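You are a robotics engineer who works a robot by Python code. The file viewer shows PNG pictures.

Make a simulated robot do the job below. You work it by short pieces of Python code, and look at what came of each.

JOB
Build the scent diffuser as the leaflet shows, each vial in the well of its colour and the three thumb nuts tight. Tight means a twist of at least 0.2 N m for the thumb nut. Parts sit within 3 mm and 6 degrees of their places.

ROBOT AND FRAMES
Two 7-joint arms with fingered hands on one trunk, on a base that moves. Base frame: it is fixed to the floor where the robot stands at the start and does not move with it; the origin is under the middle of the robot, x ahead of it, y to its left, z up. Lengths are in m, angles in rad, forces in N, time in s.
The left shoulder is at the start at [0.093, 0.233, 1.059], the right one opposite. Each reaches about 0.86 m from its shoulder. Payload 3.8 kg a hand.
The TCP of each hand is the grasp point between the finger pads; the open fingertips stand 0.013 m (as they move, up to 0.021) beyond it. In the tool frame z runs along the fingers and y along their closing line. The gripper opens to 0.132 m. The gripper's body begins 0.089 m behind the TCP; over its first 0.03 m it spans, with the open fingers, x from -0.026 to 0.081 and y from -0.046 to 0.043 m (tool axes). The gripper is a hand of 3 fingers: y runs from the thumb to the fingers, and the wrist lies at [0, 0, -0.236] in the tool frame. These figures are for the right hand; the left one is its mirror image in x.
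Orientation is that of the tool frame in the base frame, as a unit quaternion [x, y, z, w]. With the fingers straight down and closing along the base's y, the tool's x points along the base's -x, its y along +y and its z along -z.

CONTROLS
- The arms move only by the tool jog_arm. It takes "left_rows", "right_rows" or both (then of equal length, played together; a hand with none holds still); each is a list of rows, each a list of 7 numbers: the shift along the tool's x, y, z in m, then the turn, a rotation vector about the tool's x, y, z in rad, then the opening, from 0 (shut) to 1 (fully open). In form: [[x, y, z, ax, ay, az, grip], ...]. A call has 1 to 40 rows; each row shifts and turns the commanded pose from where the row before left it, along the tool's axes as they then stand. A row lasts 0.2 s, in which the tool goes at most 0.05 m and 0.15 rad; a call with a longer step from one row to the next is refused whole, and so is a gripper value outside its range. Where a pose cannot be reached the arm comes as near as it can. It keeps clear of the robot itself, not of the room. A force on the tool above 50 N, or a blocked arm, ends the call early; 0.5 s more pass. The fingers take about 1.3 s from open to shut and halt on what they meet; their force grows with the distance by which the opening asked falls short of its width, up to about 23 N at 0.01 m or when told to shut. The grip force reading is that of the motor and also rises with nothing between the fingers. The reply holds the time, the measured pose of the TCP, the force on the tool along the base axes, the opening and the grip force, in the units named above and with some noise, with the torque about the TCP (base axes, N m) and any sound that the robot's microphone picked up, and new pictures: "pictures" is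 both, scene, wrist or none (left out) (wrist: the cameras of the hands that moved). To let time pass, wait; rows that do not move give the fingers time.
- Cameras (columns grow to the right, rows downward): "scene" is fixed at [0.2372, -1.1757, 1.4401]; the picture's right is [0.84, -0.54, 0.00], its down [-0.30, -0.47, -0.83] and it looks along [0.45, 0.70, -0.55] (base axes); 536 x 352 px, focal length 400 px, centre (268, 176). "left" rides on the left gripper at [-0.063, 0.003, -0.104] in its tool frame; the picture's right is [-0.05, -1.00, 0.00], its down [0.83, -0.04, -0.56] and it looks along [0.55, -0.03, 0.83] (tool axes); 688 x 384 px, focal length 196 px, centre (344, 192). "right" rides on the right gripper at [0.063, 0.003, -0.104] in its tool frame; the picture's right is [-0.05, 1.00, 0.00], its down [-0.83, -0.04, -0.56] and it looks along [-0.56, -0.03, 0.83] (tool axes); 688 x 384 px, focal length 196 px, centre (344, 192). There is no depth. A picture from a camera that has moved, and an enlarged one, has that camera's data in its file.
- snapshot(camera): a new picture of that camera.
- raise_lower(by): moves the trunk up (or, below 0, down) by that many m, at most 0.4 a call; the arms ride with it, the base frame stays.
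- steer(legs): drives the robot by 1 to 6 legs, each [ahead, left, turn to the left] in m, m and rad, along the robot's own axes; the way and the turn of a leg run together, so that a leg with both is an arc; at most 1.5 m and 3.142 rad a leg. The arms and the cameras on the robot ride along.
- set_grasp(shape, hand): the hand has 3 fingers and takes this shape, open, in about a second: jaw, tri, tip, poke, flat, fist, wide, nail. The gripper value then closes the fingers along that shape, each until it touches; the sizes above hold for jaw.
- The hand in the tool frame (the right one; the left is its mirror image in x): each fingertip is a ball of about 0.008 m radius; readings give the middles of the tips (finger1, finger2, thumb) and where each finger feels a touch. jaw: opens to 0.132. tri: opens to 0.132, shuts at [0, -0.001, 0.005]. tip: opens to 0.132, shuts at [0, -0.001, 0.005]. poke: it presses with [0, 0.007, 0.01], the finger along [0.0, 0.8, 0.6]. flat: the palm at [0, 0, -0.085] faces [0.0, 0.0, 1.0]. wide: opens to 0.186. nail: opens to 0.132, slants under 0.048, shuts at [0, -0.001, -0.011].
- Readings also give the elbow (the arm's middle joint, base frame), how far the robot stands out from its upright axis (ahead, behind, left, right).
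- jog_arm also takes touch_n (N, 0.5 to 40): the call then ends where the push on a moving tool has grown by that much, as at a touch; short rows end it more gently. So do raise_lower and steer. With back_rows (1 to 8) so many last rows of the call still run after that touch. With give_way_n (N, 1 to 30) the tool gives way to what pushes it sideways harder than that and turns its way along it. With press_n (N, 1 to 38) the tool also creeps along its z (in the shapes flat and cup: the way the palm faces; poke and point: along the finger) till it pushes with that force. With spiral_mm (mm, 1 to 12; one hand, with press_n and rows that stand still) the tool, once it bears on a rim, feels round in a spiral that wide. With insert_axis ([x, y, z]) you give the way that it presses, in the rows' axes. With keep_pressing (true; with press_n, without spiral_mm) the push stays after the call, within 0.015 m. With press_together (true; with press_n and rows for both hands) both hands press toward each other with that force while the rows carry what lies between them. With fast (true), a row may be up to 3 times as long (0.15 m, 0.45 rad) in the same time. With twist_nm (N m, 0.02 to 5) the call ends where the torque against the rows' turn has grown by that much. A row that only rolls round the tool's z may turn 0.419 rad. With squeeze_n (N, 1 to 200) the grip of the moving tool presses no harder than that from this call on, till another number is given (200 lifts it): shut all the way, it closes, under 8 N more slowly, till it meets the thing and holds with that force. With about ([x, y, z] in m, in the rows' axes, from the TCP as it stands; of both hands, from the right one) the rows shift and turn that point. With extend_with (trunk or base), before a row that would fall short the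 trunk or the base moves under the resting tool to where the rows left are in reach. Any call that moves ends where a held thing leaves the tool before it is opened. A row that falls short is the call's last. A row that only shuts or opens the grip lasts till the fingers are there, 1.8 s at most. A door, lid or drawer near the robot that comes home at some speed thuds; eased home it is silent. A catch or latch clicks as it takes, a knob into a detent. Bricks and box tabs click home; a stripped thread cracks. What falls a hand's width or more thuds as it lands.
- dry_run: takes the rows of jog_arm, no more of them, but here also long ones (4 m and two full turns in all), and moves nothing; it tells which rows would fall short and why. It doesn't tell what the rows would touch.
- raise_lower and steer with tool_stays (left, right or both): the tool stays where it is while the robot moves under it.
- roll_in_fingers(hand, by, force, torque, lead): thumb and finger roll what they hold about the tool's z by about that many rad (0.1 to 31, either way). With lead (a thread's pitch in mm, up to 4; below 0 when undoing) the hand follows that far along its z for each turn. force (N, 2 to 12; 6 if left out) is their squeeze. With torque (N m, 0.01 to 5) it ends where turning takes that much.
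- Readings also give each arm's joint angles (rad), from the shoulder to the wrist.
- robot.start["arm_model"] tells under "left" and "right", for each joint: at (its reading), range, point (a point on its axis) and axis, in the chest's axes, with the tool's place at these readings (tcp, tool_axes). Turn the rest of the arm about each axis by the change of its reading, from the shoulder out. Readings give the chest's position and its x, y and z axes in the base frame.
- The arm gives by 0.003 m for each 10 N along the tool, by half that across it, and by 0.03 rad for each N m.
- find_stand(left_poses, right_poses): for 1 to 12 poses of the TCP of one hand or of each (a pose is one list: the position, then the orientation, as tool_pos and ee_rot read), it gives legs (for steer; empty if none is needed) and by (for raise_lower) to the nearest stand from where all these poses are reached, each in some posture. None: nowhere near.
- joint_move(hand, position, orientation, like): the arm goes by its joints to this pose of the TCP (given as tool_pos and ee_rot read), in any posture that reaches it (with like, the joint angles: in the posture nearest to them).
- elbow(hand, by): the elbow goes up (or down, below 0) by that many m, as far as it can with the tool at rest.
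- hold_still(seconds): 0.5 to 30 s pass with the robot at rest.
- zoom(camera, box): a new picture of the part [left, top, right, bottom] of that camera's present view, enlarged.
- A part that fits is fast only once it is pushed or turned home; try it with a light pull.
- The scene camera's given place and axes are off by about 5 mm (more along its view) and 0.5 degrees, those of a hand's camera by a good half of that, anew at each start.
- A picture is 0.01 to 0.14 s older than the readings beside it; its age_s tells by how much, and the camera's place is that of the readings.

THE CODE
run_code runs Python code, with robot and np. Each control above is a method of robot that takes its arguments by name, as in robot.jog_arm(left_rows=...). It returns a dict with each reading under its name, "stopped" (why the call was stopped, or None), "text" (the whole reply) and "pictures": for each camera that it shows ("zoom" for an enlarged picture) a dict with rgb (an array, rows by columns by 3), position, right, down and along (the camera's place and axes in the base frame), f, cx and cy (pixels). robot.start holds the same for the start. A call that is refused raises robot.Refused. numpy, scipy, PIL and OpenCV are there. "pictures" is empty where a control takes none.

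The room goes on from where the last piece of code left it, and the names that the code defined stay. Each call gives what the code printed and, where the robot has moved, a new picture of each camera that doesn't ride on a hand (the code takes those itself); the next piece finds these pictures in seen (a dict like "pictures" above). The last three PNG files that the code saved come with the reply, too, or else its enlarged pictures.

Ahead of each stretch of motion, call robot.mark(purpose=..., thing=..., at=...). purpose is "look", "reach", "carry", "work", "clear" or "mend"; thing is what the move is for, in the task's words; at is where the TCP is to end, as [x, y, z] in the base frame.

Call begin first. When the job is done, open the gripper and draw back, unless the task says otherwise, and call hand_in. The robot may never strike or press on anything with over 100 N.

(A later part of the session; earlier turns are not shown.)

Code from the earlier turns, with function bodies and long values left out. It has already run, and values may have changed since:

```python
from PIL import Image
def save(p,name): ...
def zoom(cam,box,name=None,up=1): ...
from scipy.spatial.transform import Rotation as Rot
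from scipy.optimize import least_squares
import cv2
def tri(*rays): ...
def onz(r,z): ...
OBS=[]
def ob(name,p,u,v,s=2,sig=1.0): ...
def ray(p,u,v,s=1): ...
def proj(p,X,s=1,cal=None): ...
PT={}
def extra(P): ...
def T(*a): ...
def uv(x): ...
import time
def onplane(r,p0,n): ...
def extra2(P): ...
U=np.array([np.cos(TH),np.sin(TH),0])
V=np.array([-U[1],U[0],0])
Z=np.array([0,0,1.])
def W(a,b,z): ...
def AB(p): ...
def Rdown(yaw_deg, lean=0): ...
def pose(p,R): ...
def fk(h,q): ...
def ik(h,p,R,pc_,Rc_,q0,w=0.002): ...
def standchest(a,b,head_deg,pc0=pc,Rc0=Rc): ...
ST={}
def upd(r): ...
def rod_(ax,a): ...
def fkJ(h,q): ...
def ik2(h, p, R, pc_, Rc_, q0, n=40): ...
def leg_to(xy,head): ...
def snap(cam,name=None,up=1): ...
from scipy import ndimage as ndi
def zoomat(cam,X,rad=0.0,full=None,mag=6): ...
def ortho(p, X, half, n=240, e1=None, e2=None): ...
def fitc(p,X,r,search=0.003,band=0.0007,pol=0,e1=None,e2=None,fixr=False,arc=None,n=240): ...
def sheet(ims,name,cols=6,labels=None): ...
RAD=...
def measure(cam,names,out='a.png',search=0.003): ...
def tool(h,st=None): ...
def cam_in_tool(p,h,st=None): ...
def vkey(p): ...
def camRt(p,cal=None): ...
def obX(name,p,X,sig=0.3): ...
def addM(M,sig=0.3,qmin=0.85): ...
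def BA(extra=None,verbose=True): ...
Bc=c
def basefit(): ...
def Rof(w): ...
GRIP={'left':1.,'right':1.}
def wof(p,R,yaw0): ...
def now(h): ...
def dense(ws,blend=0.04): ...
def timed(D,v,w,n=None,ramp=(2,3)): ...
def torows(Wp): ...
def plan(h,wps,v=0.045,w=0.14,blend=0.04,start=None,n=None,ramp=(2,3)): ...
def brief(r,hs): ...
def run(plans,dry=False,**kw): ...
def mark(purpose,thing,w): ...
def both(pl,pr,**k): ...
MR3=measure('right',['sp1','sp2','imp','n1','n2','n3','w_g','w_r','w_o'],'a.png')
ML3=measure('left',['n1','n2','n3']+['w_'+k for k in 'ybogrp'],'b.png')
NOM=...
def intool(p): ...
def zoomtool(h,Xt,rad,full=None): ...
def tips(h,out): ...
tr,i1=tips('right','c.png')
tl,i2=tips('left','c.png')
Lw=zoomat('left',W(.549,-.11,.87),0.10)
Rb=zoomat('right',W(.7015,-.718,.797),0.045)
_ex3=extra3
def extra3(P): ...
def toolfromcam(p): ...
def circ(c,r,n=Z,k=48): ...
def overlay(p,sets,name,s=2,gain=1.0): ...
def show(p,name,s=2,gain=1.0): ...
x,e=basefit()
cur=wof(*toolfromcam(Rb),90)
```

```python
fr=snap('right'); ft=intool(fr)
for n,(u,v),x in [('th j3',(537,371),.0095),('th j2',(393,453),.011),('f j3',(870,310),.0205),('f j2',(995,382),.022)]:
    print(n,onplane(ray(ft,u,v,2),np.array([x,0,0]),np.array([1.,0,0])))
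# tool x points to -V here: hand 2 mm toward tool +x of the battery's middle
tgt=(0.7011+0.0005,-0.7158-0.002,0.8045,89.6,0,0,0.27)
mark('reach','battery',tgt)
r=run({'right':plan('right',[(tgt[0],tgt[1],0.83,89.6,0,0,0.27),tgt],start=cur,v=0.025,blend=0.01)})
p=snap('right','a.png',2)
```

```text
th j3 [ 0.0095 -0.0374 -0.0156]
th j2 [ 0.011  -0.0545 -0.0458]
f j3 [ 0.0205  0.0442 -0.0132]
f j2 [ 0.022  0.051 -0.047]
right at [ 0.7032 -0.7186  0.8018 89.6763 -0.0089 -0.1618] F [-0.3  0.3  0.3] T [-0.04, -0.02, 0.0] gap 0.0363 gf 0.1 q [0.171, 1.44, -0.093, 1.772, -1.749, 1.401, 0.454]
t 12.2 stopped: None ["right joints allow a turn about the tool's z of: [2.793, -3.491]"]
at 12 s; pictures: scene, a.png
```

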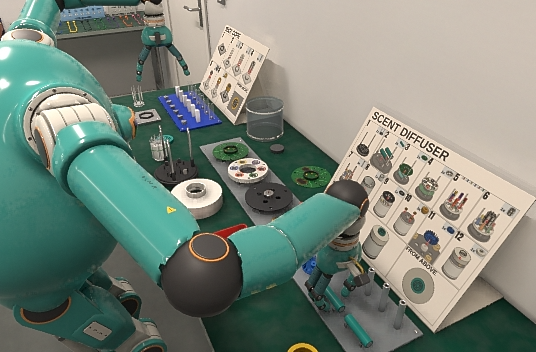

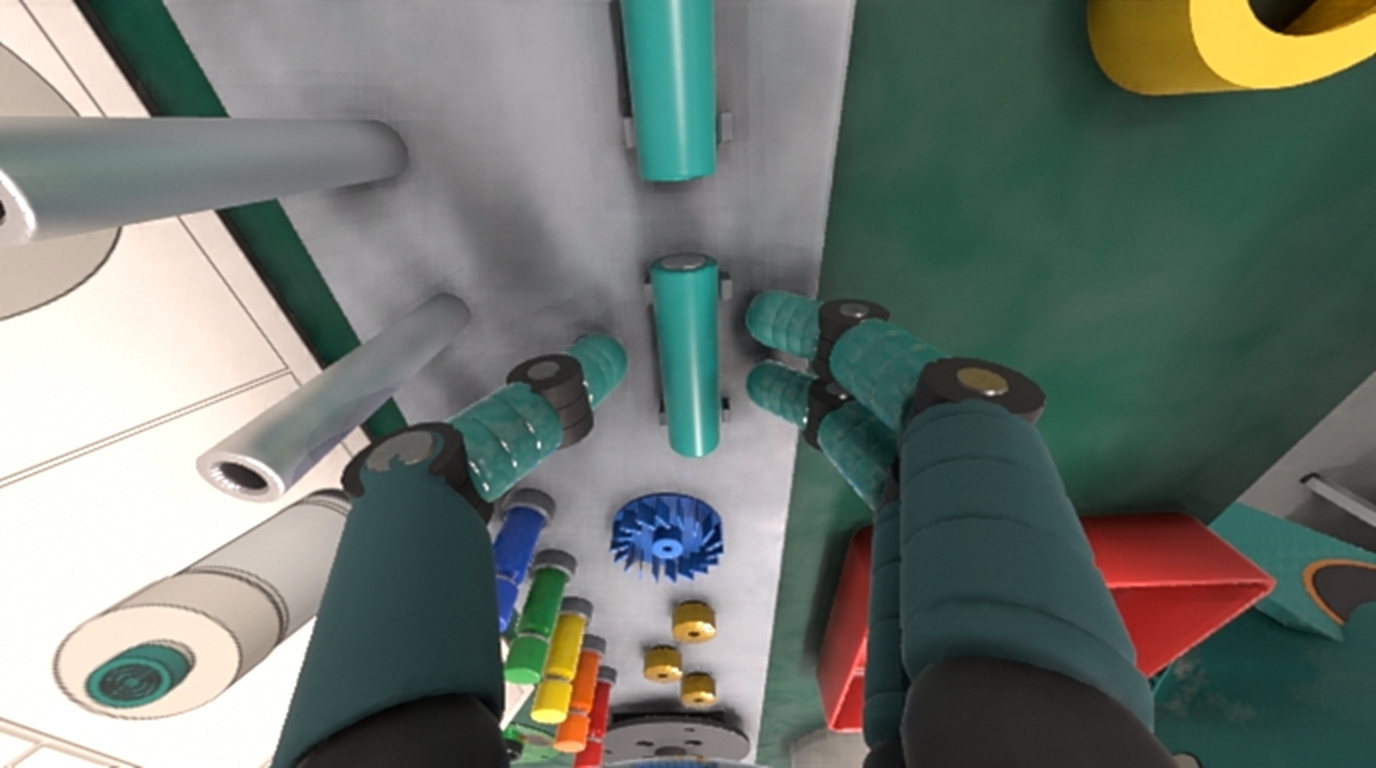

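```python
RAD['imp']=(0.0023,1)
MR4=measure('right',['sp1','imp','n1','n2','n3'],'c.png')
addM(MR4,0.4,0.75);BA(extra3)
pt,Rt=toolfromcam(MR4['n1'][0]);print(wof(pt,Rt,90),now('right'))
tipsW=pt+np.array(ST['right_fingertips'])@Rt.T
sz=zoomat('scene',W(.7015,-.718,.815),0.04)
ov=[]
for X in tipsW: ov.append(circ(X,0.008,X-camRt(sz)[1]))
overlay(sz,ov+[circ(PT['b1m'],.009,V)],'a.png',gain=1.3)
rz=zoomat('right',W(.7015,-.718,.80),0.035)
overlay(rz,[circ(X,0.008,X-camRt(rz)[1]) for X in tipsW]+[circ(PT['b1m'],.009,V)],'b.png',gain=1.3)
```

```text
sp1 d mm [-2.44 -1.73] r 3.3 q 0.58
imp d mm [-0.21 -2.86] r 2.27 q 1.0
n1 d mm [-2.73  3.06] r 3.47 q 0.36
n2 d mm [-2.54  3.34] r 3.19 q 0.42
n3 d mm [-0.17 -4.28] r 3.22 q 1.0
{'scene': array([-0.0061, -0.0006, -0.0023,  0.0045, -0.007 ,  0.0073]), 'left': array([-0.0029, -0.    , -0.0036, -0.0013, -0.0009, -0.0009]), 'right': array([ 0.0006,  0.0005,  0.006 ,  0.0026, -0.001 ,  0.0012])}
rms 0.42 [('h1p', 'right', array([ 0.4, -2.2])), ('sp2', 'right', array([0.2, 1.7])), ('colB', 'right', array([1.7, 1.5])), ('h1p', 'scene', array([-1.7, -0.1])), ('rodC', 'left', array([0.3, 1.6])), ('b1m', 'scene', array([-1.3, -0.1]))]
view rms [0.0001 0.0005 0.0004 0.0005 0.0005 0.0006]
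[ 0.7017 -0.7195  0.8033 89.6577 -0.0676 -0.0236] [ 0.7032 -0.7186  0.8018 89.6763 -0.0089 -0.1618]
at 12 s; pictures: c.png, a.png, b.png
```

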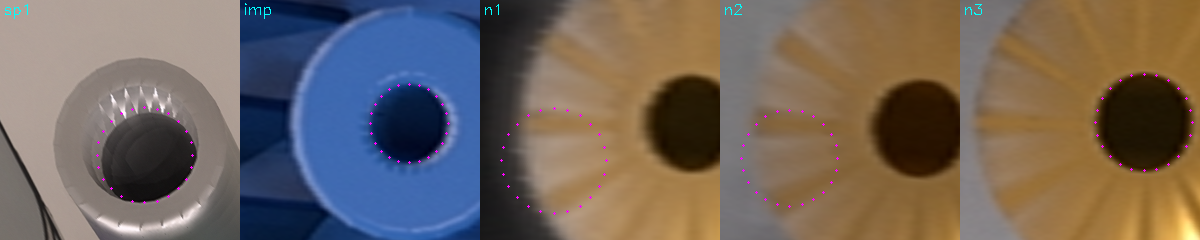

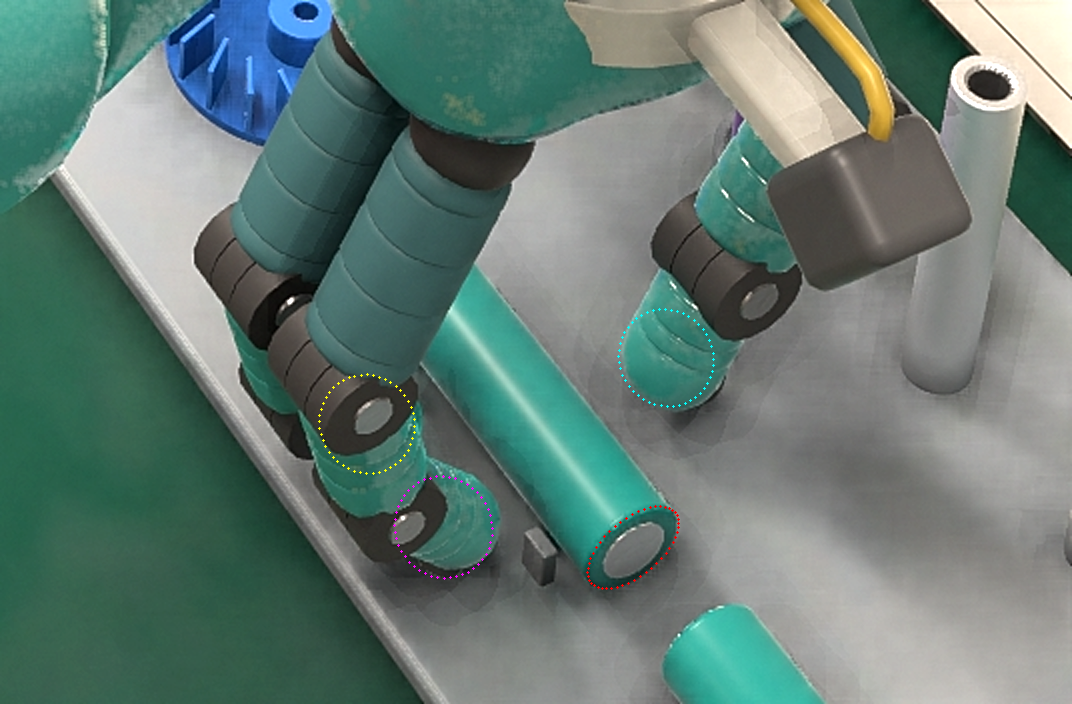

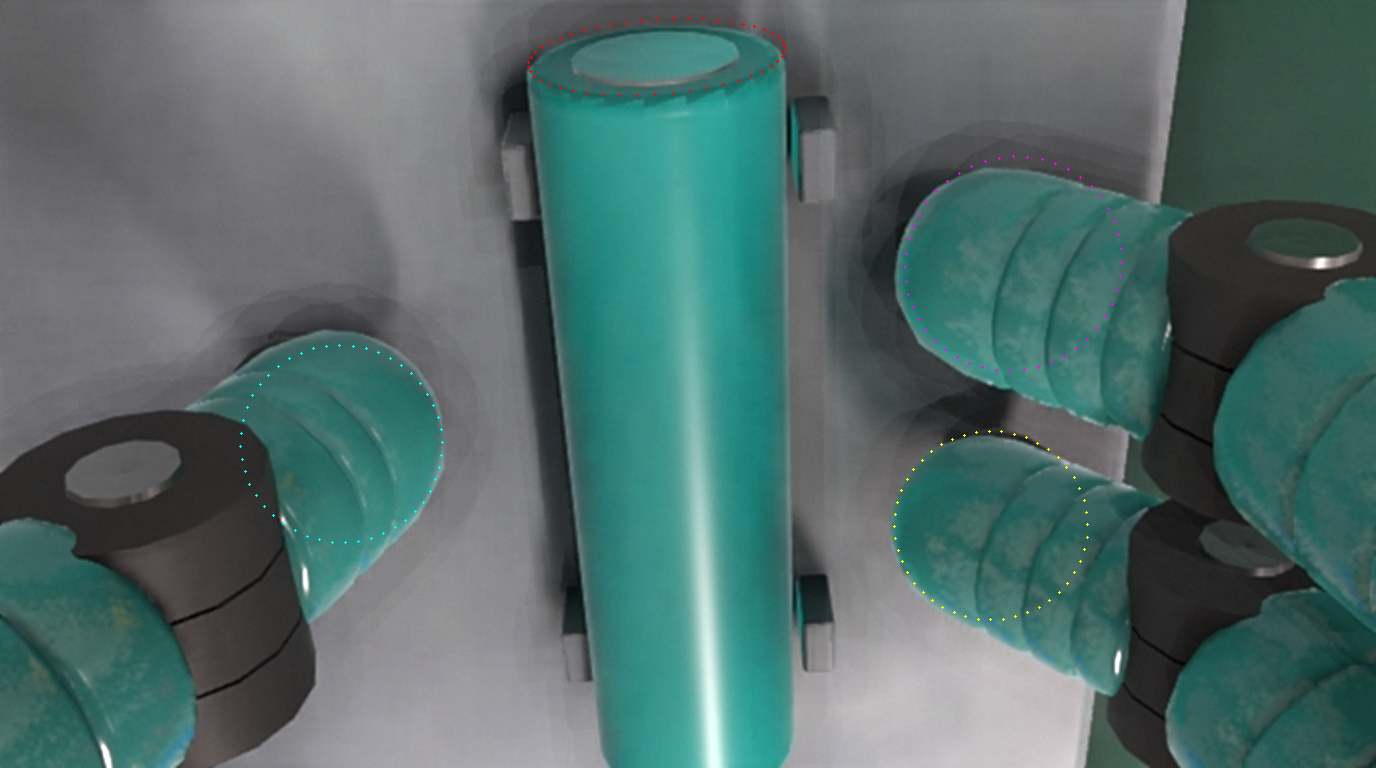

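```python
cur=wof(pt,Rt,90)
def rel(h,steps,**kw):
    # steps: [da,db,dz,dyaw,grip] each, in table axes, from the present commanded pose
    w=np.r_[now(h),GRIP[h]]; Wp=[w]
    for s in steps:
        w=w.copy(); w[:4]+=s[:4]; w[6]=s[4]; Wp.append(w)
    return run({h:np.array(Wp)},**kw)
r=rel('right',[[0,0.0017,0.0022,0,0.22],[0,0,0,0,0.0]],squeeze_n=12)
print(r['right_fingertips'])
rz=zoomtool('right',[0,0,0.007],0.035)
overlay(rz,[circ([0.0305,0,0.0075],.009,[1,0,0]),circ([-0.0345,0,0.0075],.009,[1,0,0])],'a.png',gain=1.3)
```

```text
right at [ 0.7029 -0.7182  0.8051 89.6765 -0.1708 -0.1529] F [-0.5  0.2  0.1] T [0.01, 0.01, 0.04] gap 0.0146 gf 12.6 q [0.175, 1.442, -0.093, 1.775, -1.749, 1.403, 0.457]
t 13.9 stopped: None ['right_touch: [[0.0122, 0.0093, 0.0058], [-0.0122, 0.0089, 0.0057], [-0.0001, -0.0084, 0.0064]]', "right joints allow a turn about the tool's z of: [2.793, -3.491]"]
[[0.0121, 0.0151, 0.0046], [-0.0122, 0.0153, 0.005], [0.0002, -0.0143, 0.0028]]
at 14 s; pictures: scene, a.png
```

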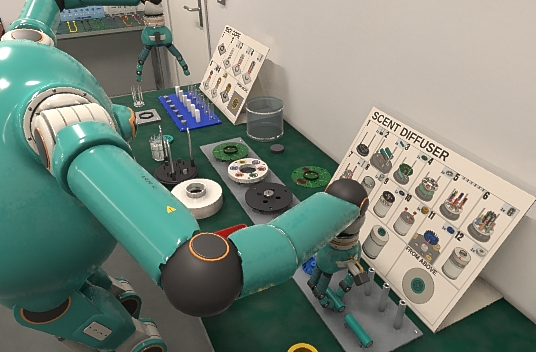

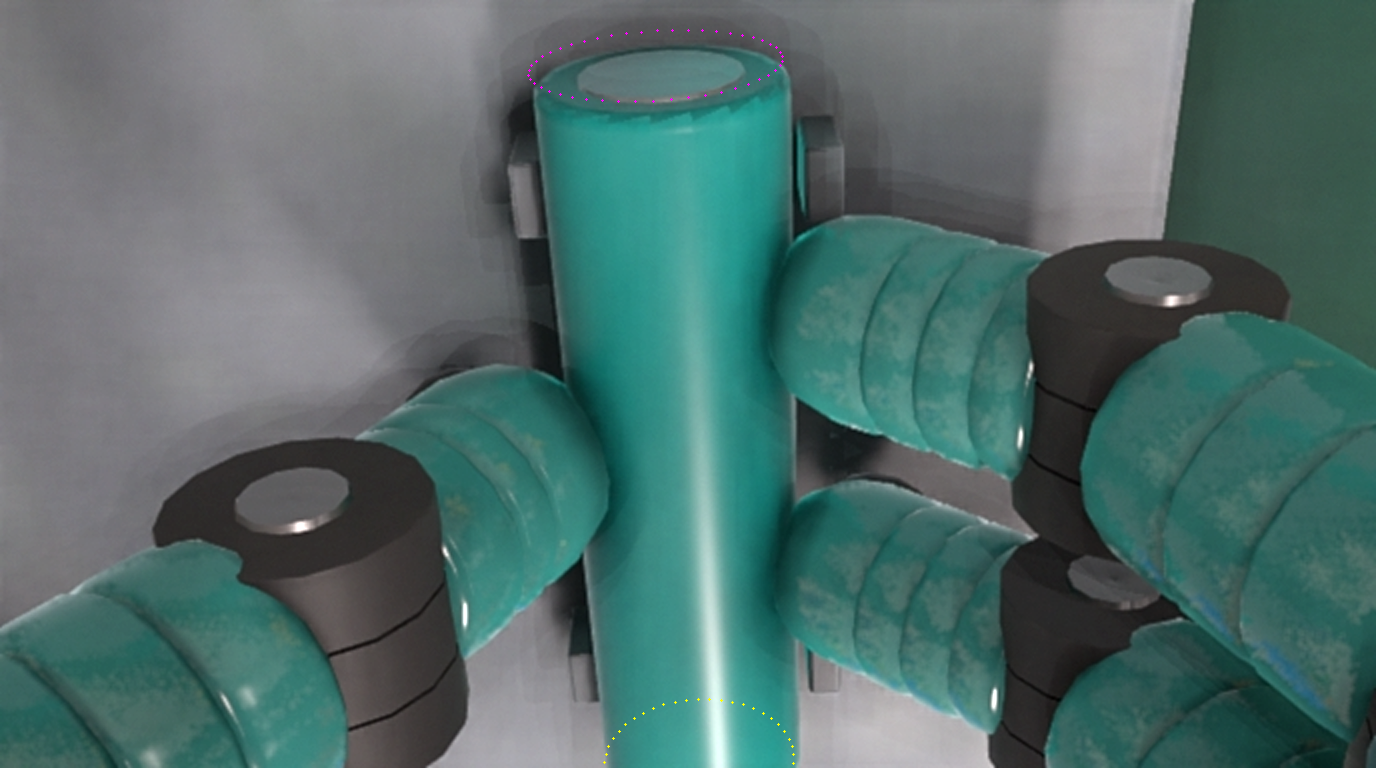

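```python
def at(Xw,inh,yaw,lean=0,tilt=0):
    # TCP waypoint that puts the tool-frame point inh at table point Xw (a,b,z)
    R=Rof([0,0,0,yaw,lean,tilt]); return np.r_[AB(W(*Xw)-R@np.asarray(inh)),yaw,lean,tilt]
bx,_=basefit(); BY=np.degrees(bx[2])
def B(u,v,z): c,s=np.cos(bx[2]),np.sin(bx[2]); return np.array([bx[0]+c*u-s*v,bx[1]+s*u+c*v,z])
print(B(.019,0,0),AB((PT['h2m']+PT['h2p'])/2),B(-.019,0,0),AB((PT['h1m']+PT['h1p'])/2))
inb=np.array([-0.003,0.0003,0.0075])
hov=at(B(.015,0,.842),inb,270+BY,-27)
top=at(B(.010,0,.975),inb,270+BY,-27)
P={'right':plan('right',[(.702,-.716,.90,95,0,0),(.64,-.36,1.0,205,-12,0),top,hov],blend=[0.06,0.15,0.025])}
run(P,dry=True); print(P['right'].round(3))
```

```text
[ 0.5688 -0.1081  0.    ] [ 0.5688 -0.1081  0.8167] [ 0.5308 -0.1071  0.    ] [ 0.5303 -0.1071  0.8167]
{'right_rows': 29} every row is in reach
right fingertips at the last pose, as now bent (base frame): [[0.565, -0.152, 0.848], [0.562, -0.176, 0.848], [0.537, -0.16, 0.837]]
[[  0.703  -0.718   0.805  89.677  -0.171  -0.153   0.   ]
 [  0.703  -0.718   0.82   90.505  -0.144  -0.129   0.   ]
 [  0.702  -0.717   0.849  92.281  -0.105  -0.082   0.   ]
 [  0.7    -0.702   0.889  98.578  -0.509  -0.024   0.   ]
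 [  0.696  -0.679   0.908 106.445  -1.266  -0.004   0.   ]
 [  0.691  -0.654   0.918 114.304  -2.106   0.      0.   ]
 [  0.687  -0.628   0.925 122.16   -2.963   0.      0.   ]
 [  0.682  -0.603   0.932 130.017  -3.82    0.      0.   ]
 [  0.678  -0.577   0.939 137.874  -4.677   0.      0.   ]
 [  0.673  -0.552   0.946 145.73   -5.534   0.      0.   ]
 [  0.669  -0.526   0.953 153.587  -6.391   0.      0.   ]
 [  0.665  -0.501   0.96  161.444  -7.25    0.      0.   ]
 [  0.66   -0.475   0.967 169.296  -8.147   0.      0.   ]
 [  0.655  -0.449   0.973 177.14   -9.109   0.      0.   ]
 [  0.649  -0.423   0.979 184.976 -10.141   0.      0.   ]
 [  0.643  -0.396   0.983 192.799 -11.262   0.      0.   ]
 [  0.637  -0.368   0.987 200.61  -12.465   0.      0.   ]
 [  0.63   -0.34    0.99  208.406 -13.764   0.      0.   ]
 [  0.622  -0.312   0.992 216.183 -15.169   0.      0.   ]
 [  0.614  -0.283   0.992 223.939 -16.69    0.      0.   ]
 [  0.605  -0.253   0.992 231.669 -18.336   0.      0.   ]
 [  0.595  -0.222   0.99  239.369 -20.117   0.      0.   ]
 [  0.585  -0.191   0.988 247.061 -21.933   0.      0.   ]
 [  0.574  -0.16    0.986 254.752 -23.749   0.      0.   ]
 [  0.564  -0.129   0.983 262.444 -25.566   0.      0.   ]
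 [  0.557  -0.105   0.959 268.493 -26.994   0.      0.   ]
 [  0.559  -0.105   0.915 268.517 -27.      0.      0.   ]
 [  0.56   -0.105   0.882 268.517 -27.      0.      0.   ]
 [  0.561  -0.105   0.86  268.517 -27.      0.      0.   ]
 [  0.561  -0.105   0.849 268.517 -27.      0.      0.   ]]
at 14 s; pictures: scene
```

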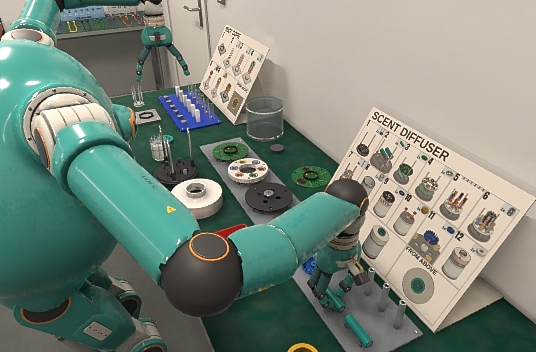

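```python
top=at(B(.011,0,.955),inb,270+BY,-27)
mark('carry','battery',at(B(.019,0,.8138),inb,270+BY,-27))
P={'right':plan('right',[(.702,-.716,.90,95,0,0),(.64,-.38,.99,205,-12,0),(top[0]+.005,top[1]-.02,.99,265,-26,0),top],blend=[0.06,0.15,0.03])}
r=run(P)
snap('right','a.png',2); Lz=zoomat('left',W(.549,-.11,.92),0.11);show(Lz,'b.png')
```

```text
right at [  0.5586  -0.1026   0.958  268.4472 -27.2355  -0.1736] F [ 0.1 -0.7 -0.8] T [-0.01, -0.02, 0.02] gap 0.0138 gf 12.1 q [2.114, 0.178, -1.44, 1.869, -1.756, 1.653, -0.798]
t 19.8 stopped: None ['right_touch: [[0.0116, 0.009, 0.006], [-0.0107, 0.0088, 0.0066], [-0.0002, -0.0076, 0.0058]]', "right joints allow a turn about the tool's z of: [3.84, -2.094]"]
at 20 s; pictures: scene, a.png, b.png
```

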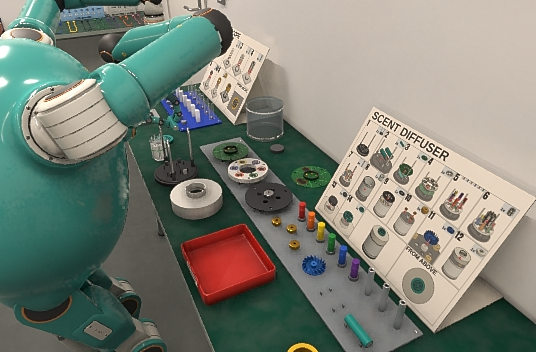

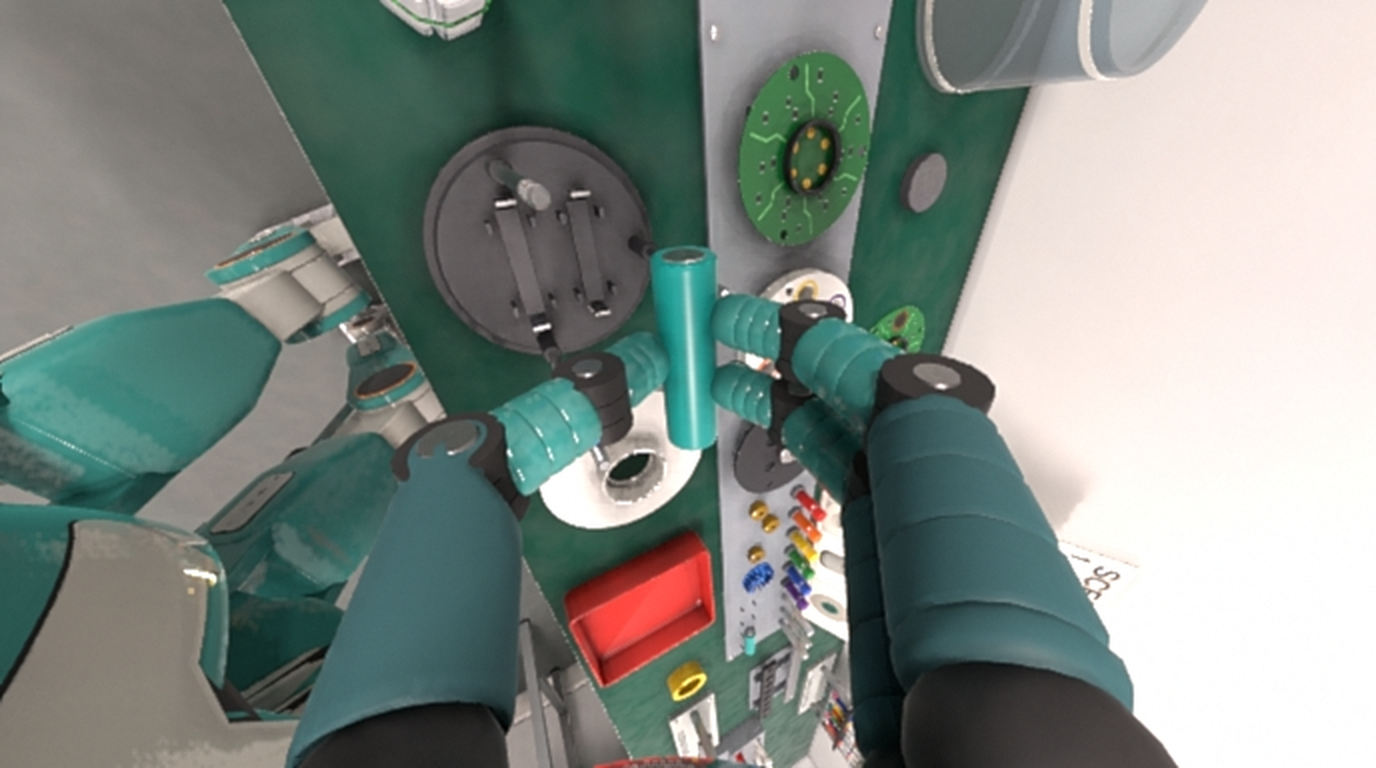

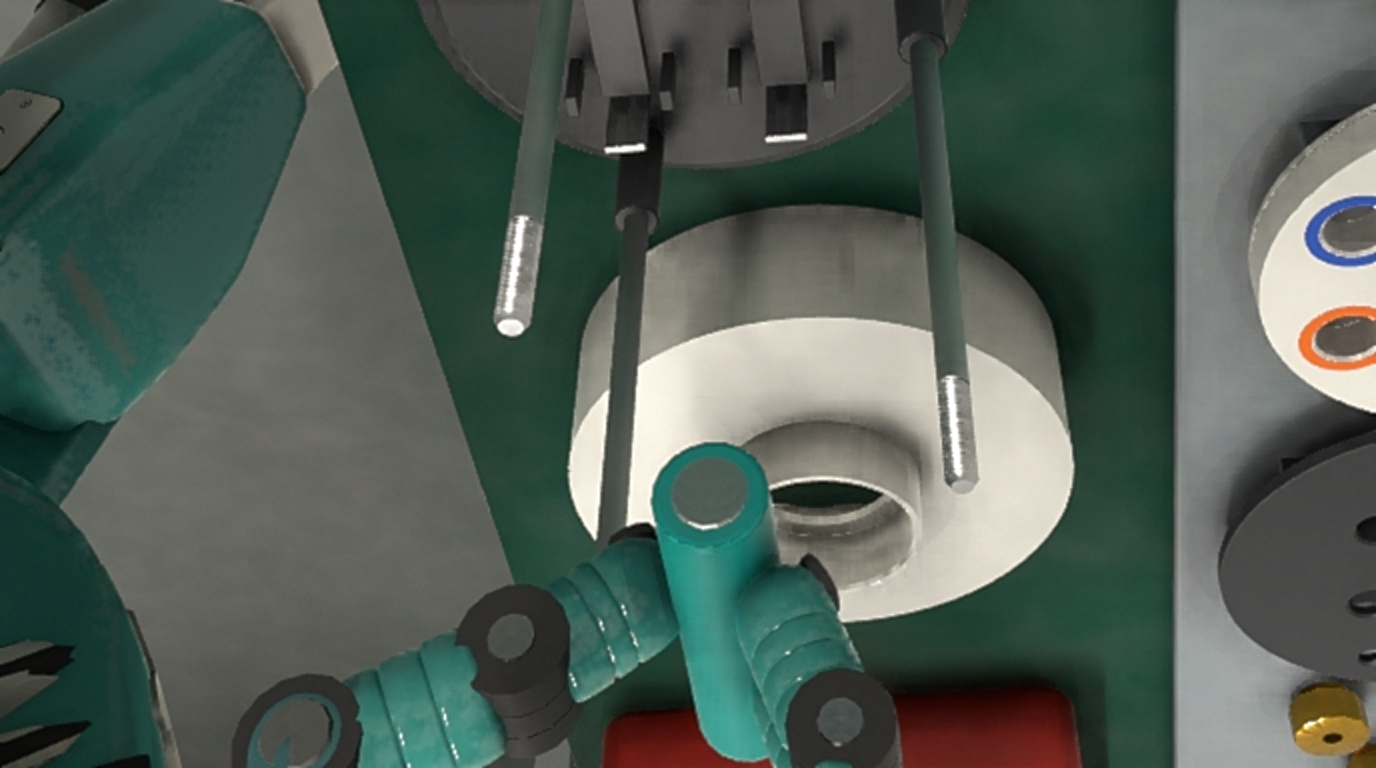

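```python
def edgefit(pics,model,x0,sig,wins=(14,7,4),name=None,gain=1.3,minw=4.0):
    # model(x,i,cam_pos) -> (points, outward directions); x has a prior of sig round x0
    x=np.array(x0,float); x0=x.copy(); sig=np.array(sig,float)
    F=[ndi.gaussian_filter(np.asarray(p['rgb']).astype(float),(0.9,0.9,0)) for p in pics]; C=[camRt(p)[1] for p in pics]
    for win in wins:
        E=[]
        for i,p in enumerate(pics):
            P,N,*T_=model(x,i,C[i]); u=proj(p,P)
            t=proj(p,P+T_[0]*1e-4)-u; t/=np.linalg.norm(t,axis=1)[:,None]+1e-12; n=np.stack([t[:,1],-t[:,0]],1)
            s=np.arange(-win,win+.01,0.25); Q=u[:,None]+s[None,:,None]*n[:,None]
            I=np.stack([ndi.map_coordinates(F[i][...,k],[Q[...,1],Q[...,0]],order=3,mode='nearest') for k in range(3)],-1)
            g=np.linalg.norm(np.gradient(I,0.25,axis=1),axis=-1); j=(g*np.exp(-0.5*(s/win)**2)).argmax(1)
            for _ in range(8):
                jj=np.clip(j,1,len(s)-2); k=np.arange(len(j)); j=jj+(g[k,jj+1]>g[k,jj]).astype(int)-(g[k,jj-1]>g[k,jj]).astype(int)
            j=np.clip(j,0,len(s)-1); h,w=F[i].shape[:2]
            ok=(g[np.arange(len(j)),j]>minw)&(j>0)&(j<len(s)-1)&(u[:,0]>2)&(u[:,0]<w-3)&(u[:,1]>2)&(u[:,1]<h-3)
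            E.append((u+s[j][:,None]*n,n,ok))
        def f(x):
            r=[(((proj(p,model(x,i,C[i])[0])-E[i][0])*E[i][1]).sum(1))[E[i][2]] for i,p in enumerate(pics)]
            return np.concatenate(r)
        def g_(x):
            r=f(x); k=max(0.6,win/6); return np.r_[np.sign(r)*k*np.sqrt(np.log1p((r/k)**2))/1.5,(x-x0)/sig]
        sol=least_squares(g_,x,x_scale=sig); x=sol.x
    r=f(x); sd=np.sqrt(np.diag(np.linalg.inv(sol.jac.T@sol.jac)))
    if name:
        for i,p in enumerate(pics):
            if name[i]: overlay(p,[model(x,i,C[i])[0]],name[i],gain=gain)
    return x,sd,(round(float((np.abs(r)<0.8).sum()/sum(len(e[2]) for e in E)),2),round(float(np.median(np.abs(r))),2))
def basis(n):
    n=n/np.linalg.norm(n); e1=np.cross(n,[1.,0,0] if abs(n[0])<.8 else [0,1.,0]);e1/=np.linalg.norm(e1); return n,e1,np.cross(n,e1)
def m_arc(c,r,n,cam=None,a0=0,a1=360,k=36,ref=None):
    # angles are counted from the side that faces the camera (or from ref)
    n=np.asarray(n,float);n=n/np.linalg.norm(n); e1=(cam-c) if ref is None else np.array(ref,float); e1=e1-n*(e1@n); e1/=np.linalg.norm(e1); e2=np.cross(n,e1)
    t=np.radians(np.linspace(a0,a1,k,endpoint=(a1-a0)<360))[:,None]; N=np.cos(t)*e1+np.sin(t)*e2
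    return c+r*N,N,np.cross(n,N)
def m_sil(c0,c1,r,cam,k=12,sides=(1,-1)):
    n=(c1-c0)/np.linalg.norm(c1-c0); d=cam-c0; d=d-n*(d@n); D=np.linalg.norm(d); e1=d/D; e2=np.cross(n,e1); ca=r/D; P=[];N=[]
    for s in sides:
        m=ca*e1+s*np.sqrt(1-ca*ca)*e2; P.append(c0+np.linspace(0,1,k)[:,None]*(c1-c0)+r*m); N.append(np.tile(m,(k,1)))
    P=np.vstack(P); return P,np.vstack(N),np.tile(n,(len(P),1))
def cat(*a): return tuple(np.vstack([x[i] for x in a]) for i in range(3))
Rz1=zoomat('right',W(.549,-.108,.85),0.065);show(Rz1,'c.png',gain=1.3)
Bt=zoomtool('right',[0,0,0.007],0.04)
def m_bat(x,i,cam):
    c=x[:3]; n=np.array([1,x[3],x[4]]);n/=np.linalg.norm(n); r=x[5]; L=0.0325
    return cat(m_sil(c+n*.018,c+n*.030,r,cam,10),m_sil(c-n*.030,c-n*.022,r,cam,8),m_arc(c+n*L,x[6],n,cam,k=24),m_arc(c-n*(L-.0008),r-0.0002,n,cam,-60,60,14))
xb,sd,q=edgefit([Bt],m_bat,[-.003,.0003,.0075,0,0,.009,.006],[.003,.002,.003,.03,.06,.0001,.001],name=['a.png'])
print(xb,sd,q)
Lz=zoomat('left',W(.562,-.075,.95),0.02);show(Lz,'b.png')
```

```text
[-0.002   0.      0.0076  0.0103 -0.0248  0.009   0.0068] [0.0004 0.0001 0.0012 0.0022 0.0177 0.0001 0.0003] (0.62, 0.29)
at 20 s; pictures: c.png, a.png, b.png
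```

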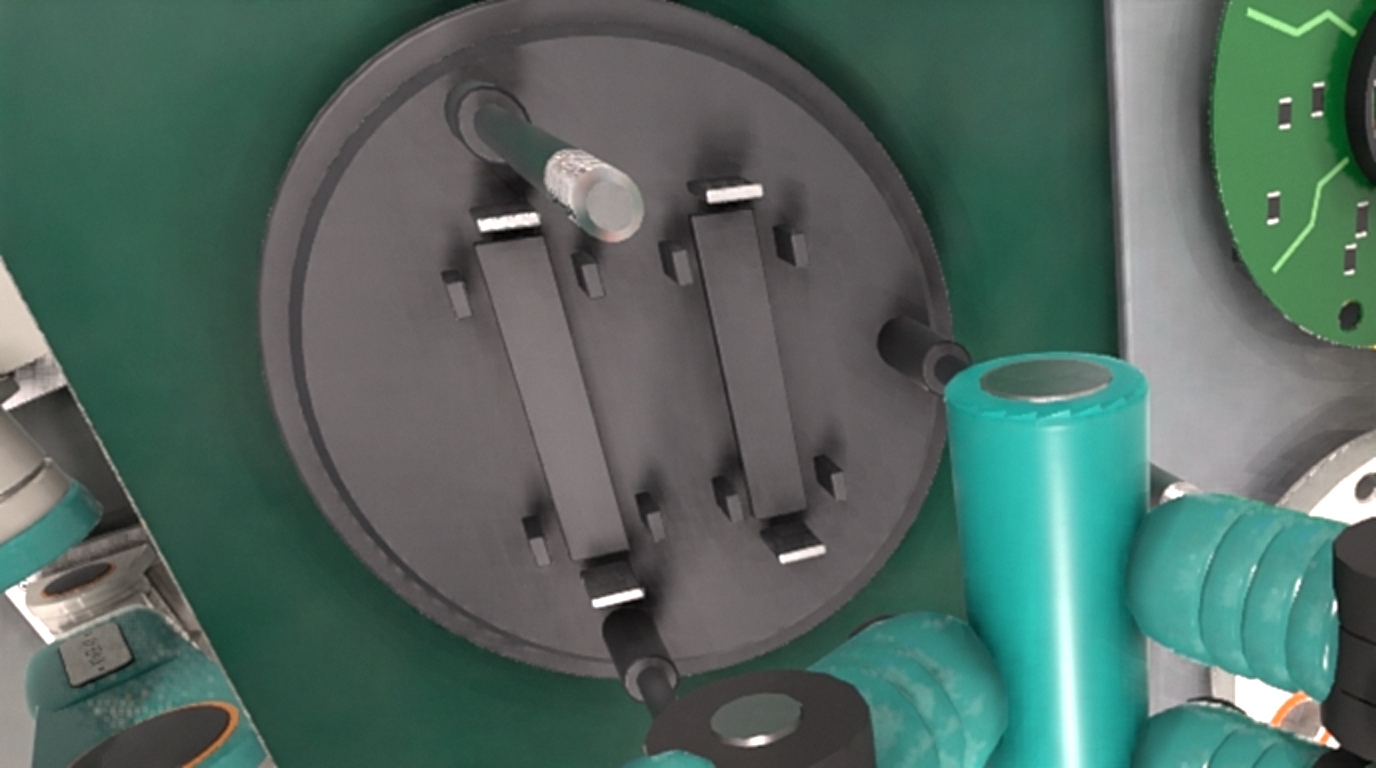

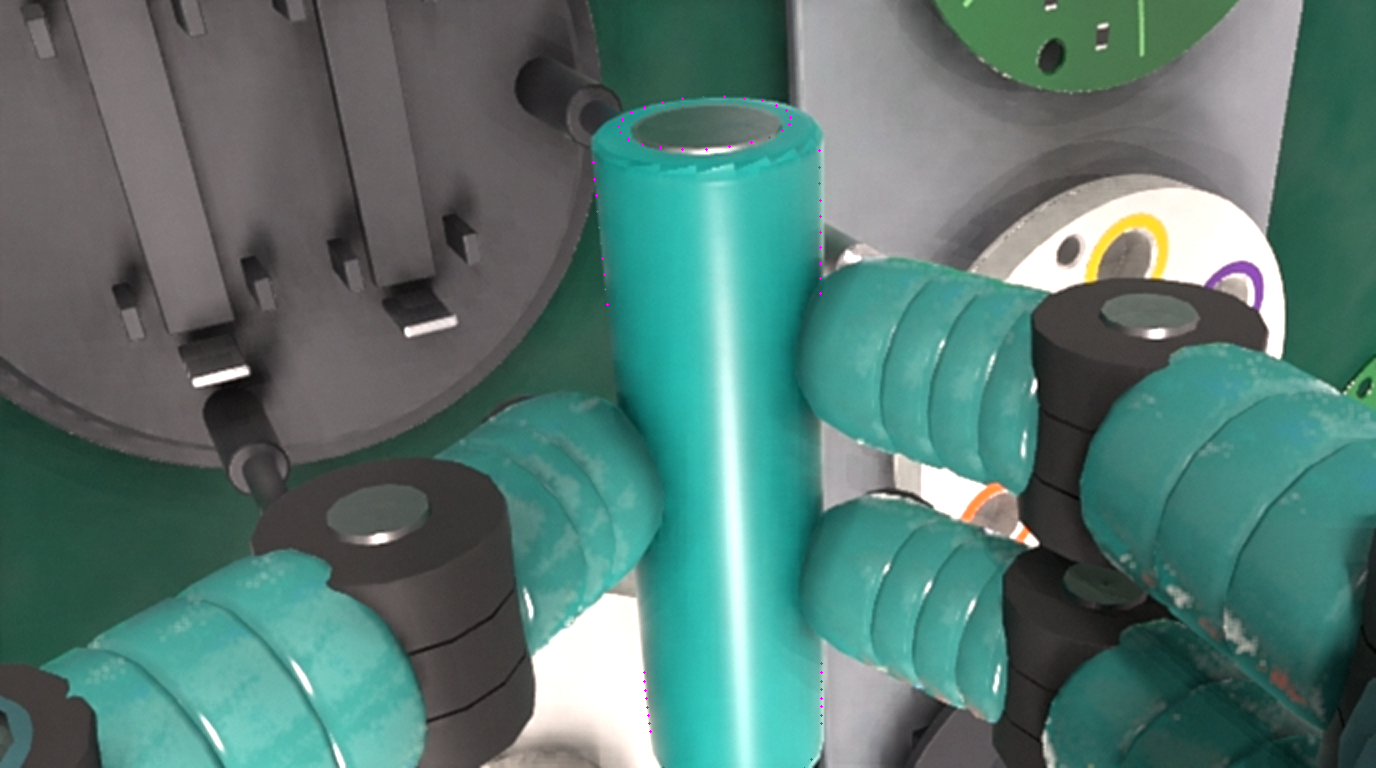

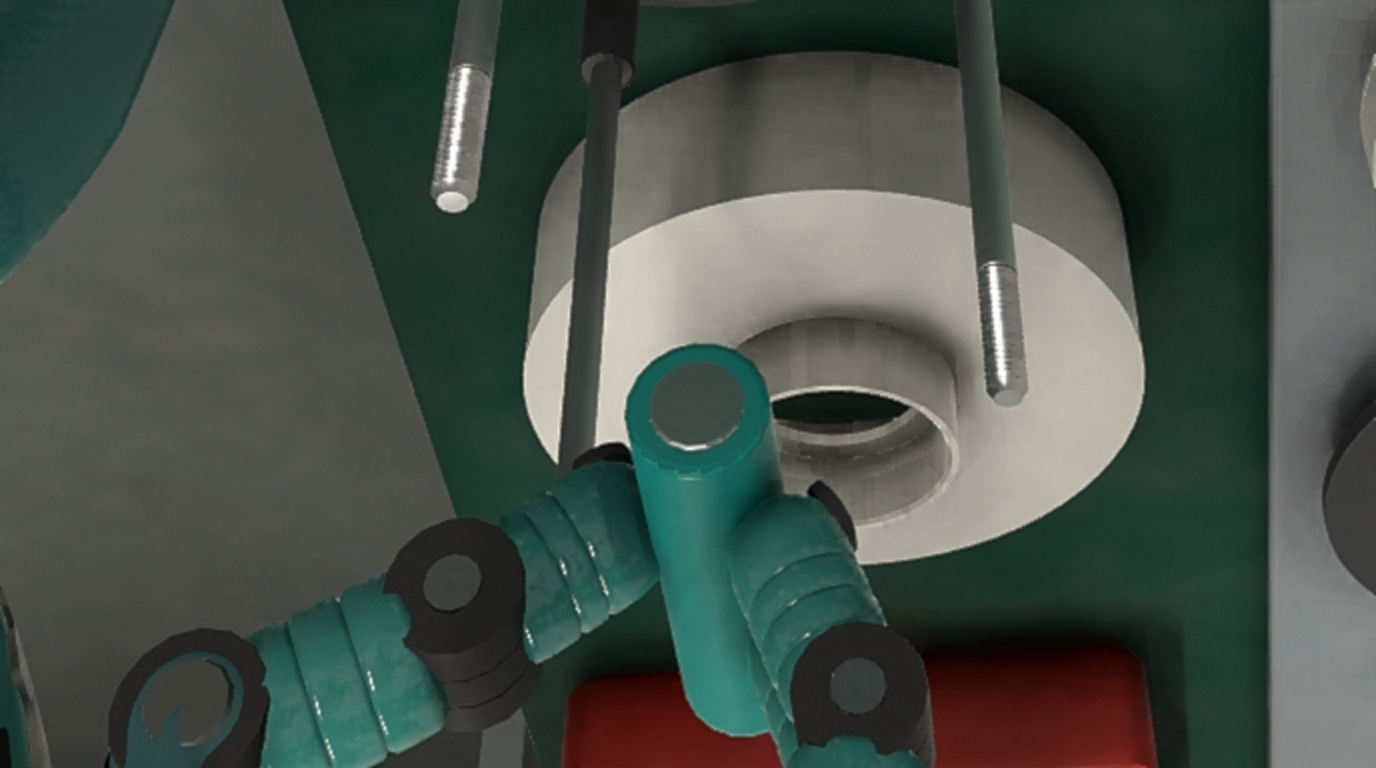

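```python
for a in [('rodA',Rz1,611,206),('colA',Rz1,487,122),('colB',Rz1,650,679),('colC',Rz1,945,367),('h1p',Rz1,509,220),('h1m',Rz1,618,598),('h2p',Rz1,734,193),('h2m',Rz1,802,553)]: ob(*a,sig=0.6)
MR5=measure('right',['w_y','w_p','n1','n2','n3'],'c.png')
addM(MR5,0.4,0.8)
t0=time.time();BA(extra3);print(time.time()-t0)
pt,Rt=toolfromcam(Rz1);print(wof(pt,Rt,270),now('right'))
Bw=zoomat('right',pt+Rt@[0,0,.007],0.042)
def m_batw(x,i,cam):
    c=x[:3]; n=V+x[3]*U+x[4]*Z;n/=np.linalg.norm(n); r=x[5]; L=x[7]
    if i==0: return cat(m_sil(c+n*.019,c+n*.030,r,cam,10),m_sil(c-n*.030,c-n*.022,r,cam,8),m_arc(c+n*L,x[6],n,cam,k=24),m_arc(c-n*(L-.0008),r-0.0002,n,cam,-60,60,14))
    return cat(m_sil(c+n*.018,c+n*.030,r,cam,6),m_sil(c-n*.030,c-n*.012,r,cam,8,sides=(1,)),m_sil(c-n*.030,c-n*.012,r,cam,8,sides=(-1,)),m_arc(c+n*L,x[6],n,cam,k=24),m_arc(c-n*(L-.0008),r-0.0002,n,cam,-50,50,10))
e,er=tri(ray(Rz1,1046,378,2),ray(Lz,697,404,2));print(AB(e),er)
xw,sd,q=edgefit([Bw,Lz],m_batw,[*(e-0.0325*V),0.025,0,.009,.006,.0325],[.002,.002,.002,.03,.06,.0002,.0005,.0005],wins=(6,4,3),name=['a.png','b.png'])
print(AB(xw[:3]),xw[3:],sd,q,'in hand',(xw[:3]-pt)@Rt)
```

```text
w_y d mm [-2.26  1.21] r 12.97 q 0.59
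w_p d mm [-2.3   1.29] r 12.94 q 0.46
n1 d mm [-1.5   1.94] r 3.18 q 0.96
n2 d mm [-1.49  2.09] r 3.13 q 0.96
n3 d mm [-1.38  2.21] r 3.06 q 0.91
{'scene': array([-0.0065,  0.0008, -0.0011,  0.0044, -0.0069,  0.0073]), 'left': array([-0.0031, -0.0011, -0.002 , -0.0012, -0.0011, -0.001 ]), 'right': array([ 0.001 , -0.0005,  0.0077,  0.0023, -0.0012,  0.0016])}
rms 0.54 [('h1p', 'left', array([ 1.4, -4.2])), ('colA', 'right', array([3.8, 1.1])), ('h1p', 'right', array([-3.4,  0. ])), ('sp2', 'right', array([0.2, 1.7])), ('rodC', 'left', array([0.4, 1.7])), ('colB', 'right', array([1.7, 1.4]))]
view rms [0.0002 0.0006 0.0004 0.0006 0.0005 0.0007]
1.5003812313079834
[  0.5575  -0.104    0.9584 268.4682 -27.1346  -0.1166] [  0.5586  -0.1026   0.958  268.4472 -27.2355  -0.1736]
[ 0.5633 -0.0744  0.951 ] [0.0002 0.0002]
[ 0.5622 -0.1067  0.9504] [0.0279 0.0224 0.0091 0.006  0.0324] [0.0001 0.0002 0.0002 0.0026 0.0051 0.0001 0.0001 0.0002] (0.6, 0.51) in hand [-0.0026  0.0006  0.0093]
at 20 s; pictures: c.png, a.png, b.png
```

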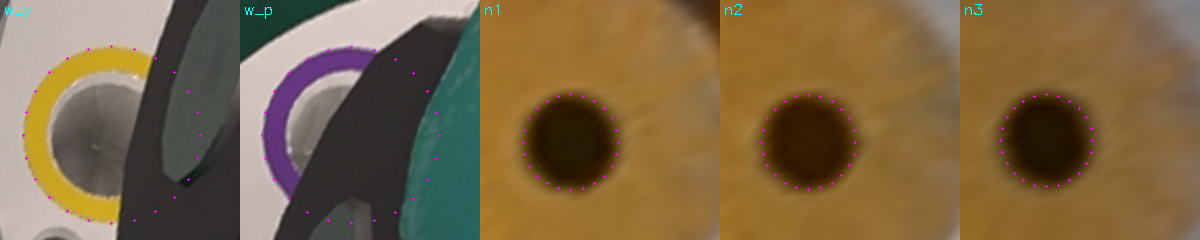

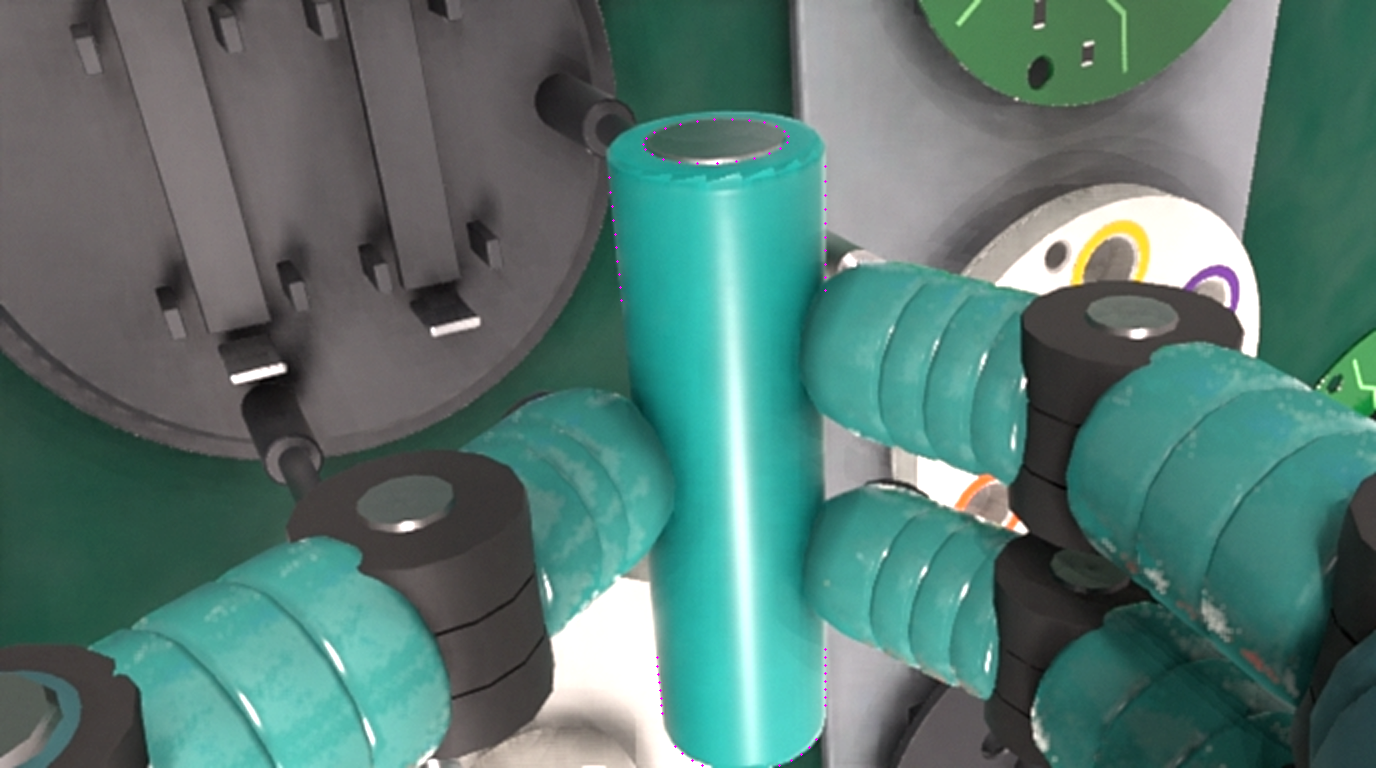

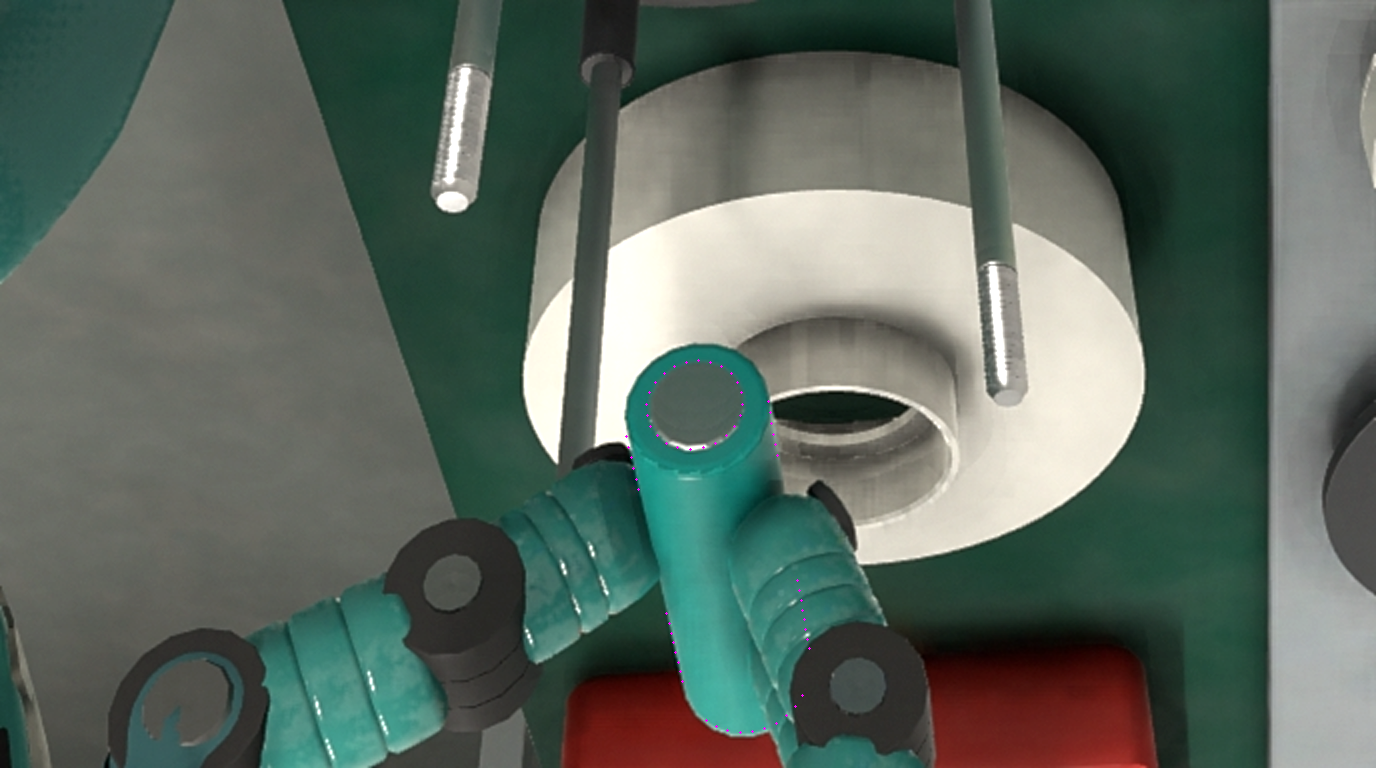

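```python
print(Lz['_k']==Lw['_k'])
bx,_=basefit(); BY=np.degrees(bx[2]); print(bx)
inb=(xw[:3]-pt)@Rt; cur=wof(pt,Rt,270)
hov=at(B(.0165,0,.833),inb,270+BY,-27,-0.6); mid=at(B(.013,0,.87),inb,270+BY,-27,-0.5)
print(AB(Rof(hov)[:,0]))
r=run({'right':plan('right',[mid,hov],start=cur,v=0.02,blend=0.02)})
Lz=zoomat('left',W(.555,-.108,.86),0.085);show(Lz,'b.png')
Rz=zoomat('right',W(.560,-.108,.82),0.06);show(Rz,'a.png',gain=1.3)
```

```text
False
[ 0.5496 -0.1073 -0.0255]
[ 0.0303  0.9995 -0.0093]
right at [  0.5631  -0.1043   0.842  268.6527 -26.8495  -0.6658] F [-0.7  0.  -0.5] T [0.04, -0.01, 0.02] gap 0.0132 gf 11.6 q [1.95, 0.073, -1.663, 1.787, -1.955, 1.522, -0.74]
t 21.9 stopped: None ['right_touch: [[0.0121, 0.0095, 0.006], [-0.0114, 0.0098, 0.0073], [0.0, -0.0083, 0.0054]]', "right joints allow a turn about the tool's z of: [4.014, -2.269]"]
at 22 s; pictures: scene, b.png, a.png
```

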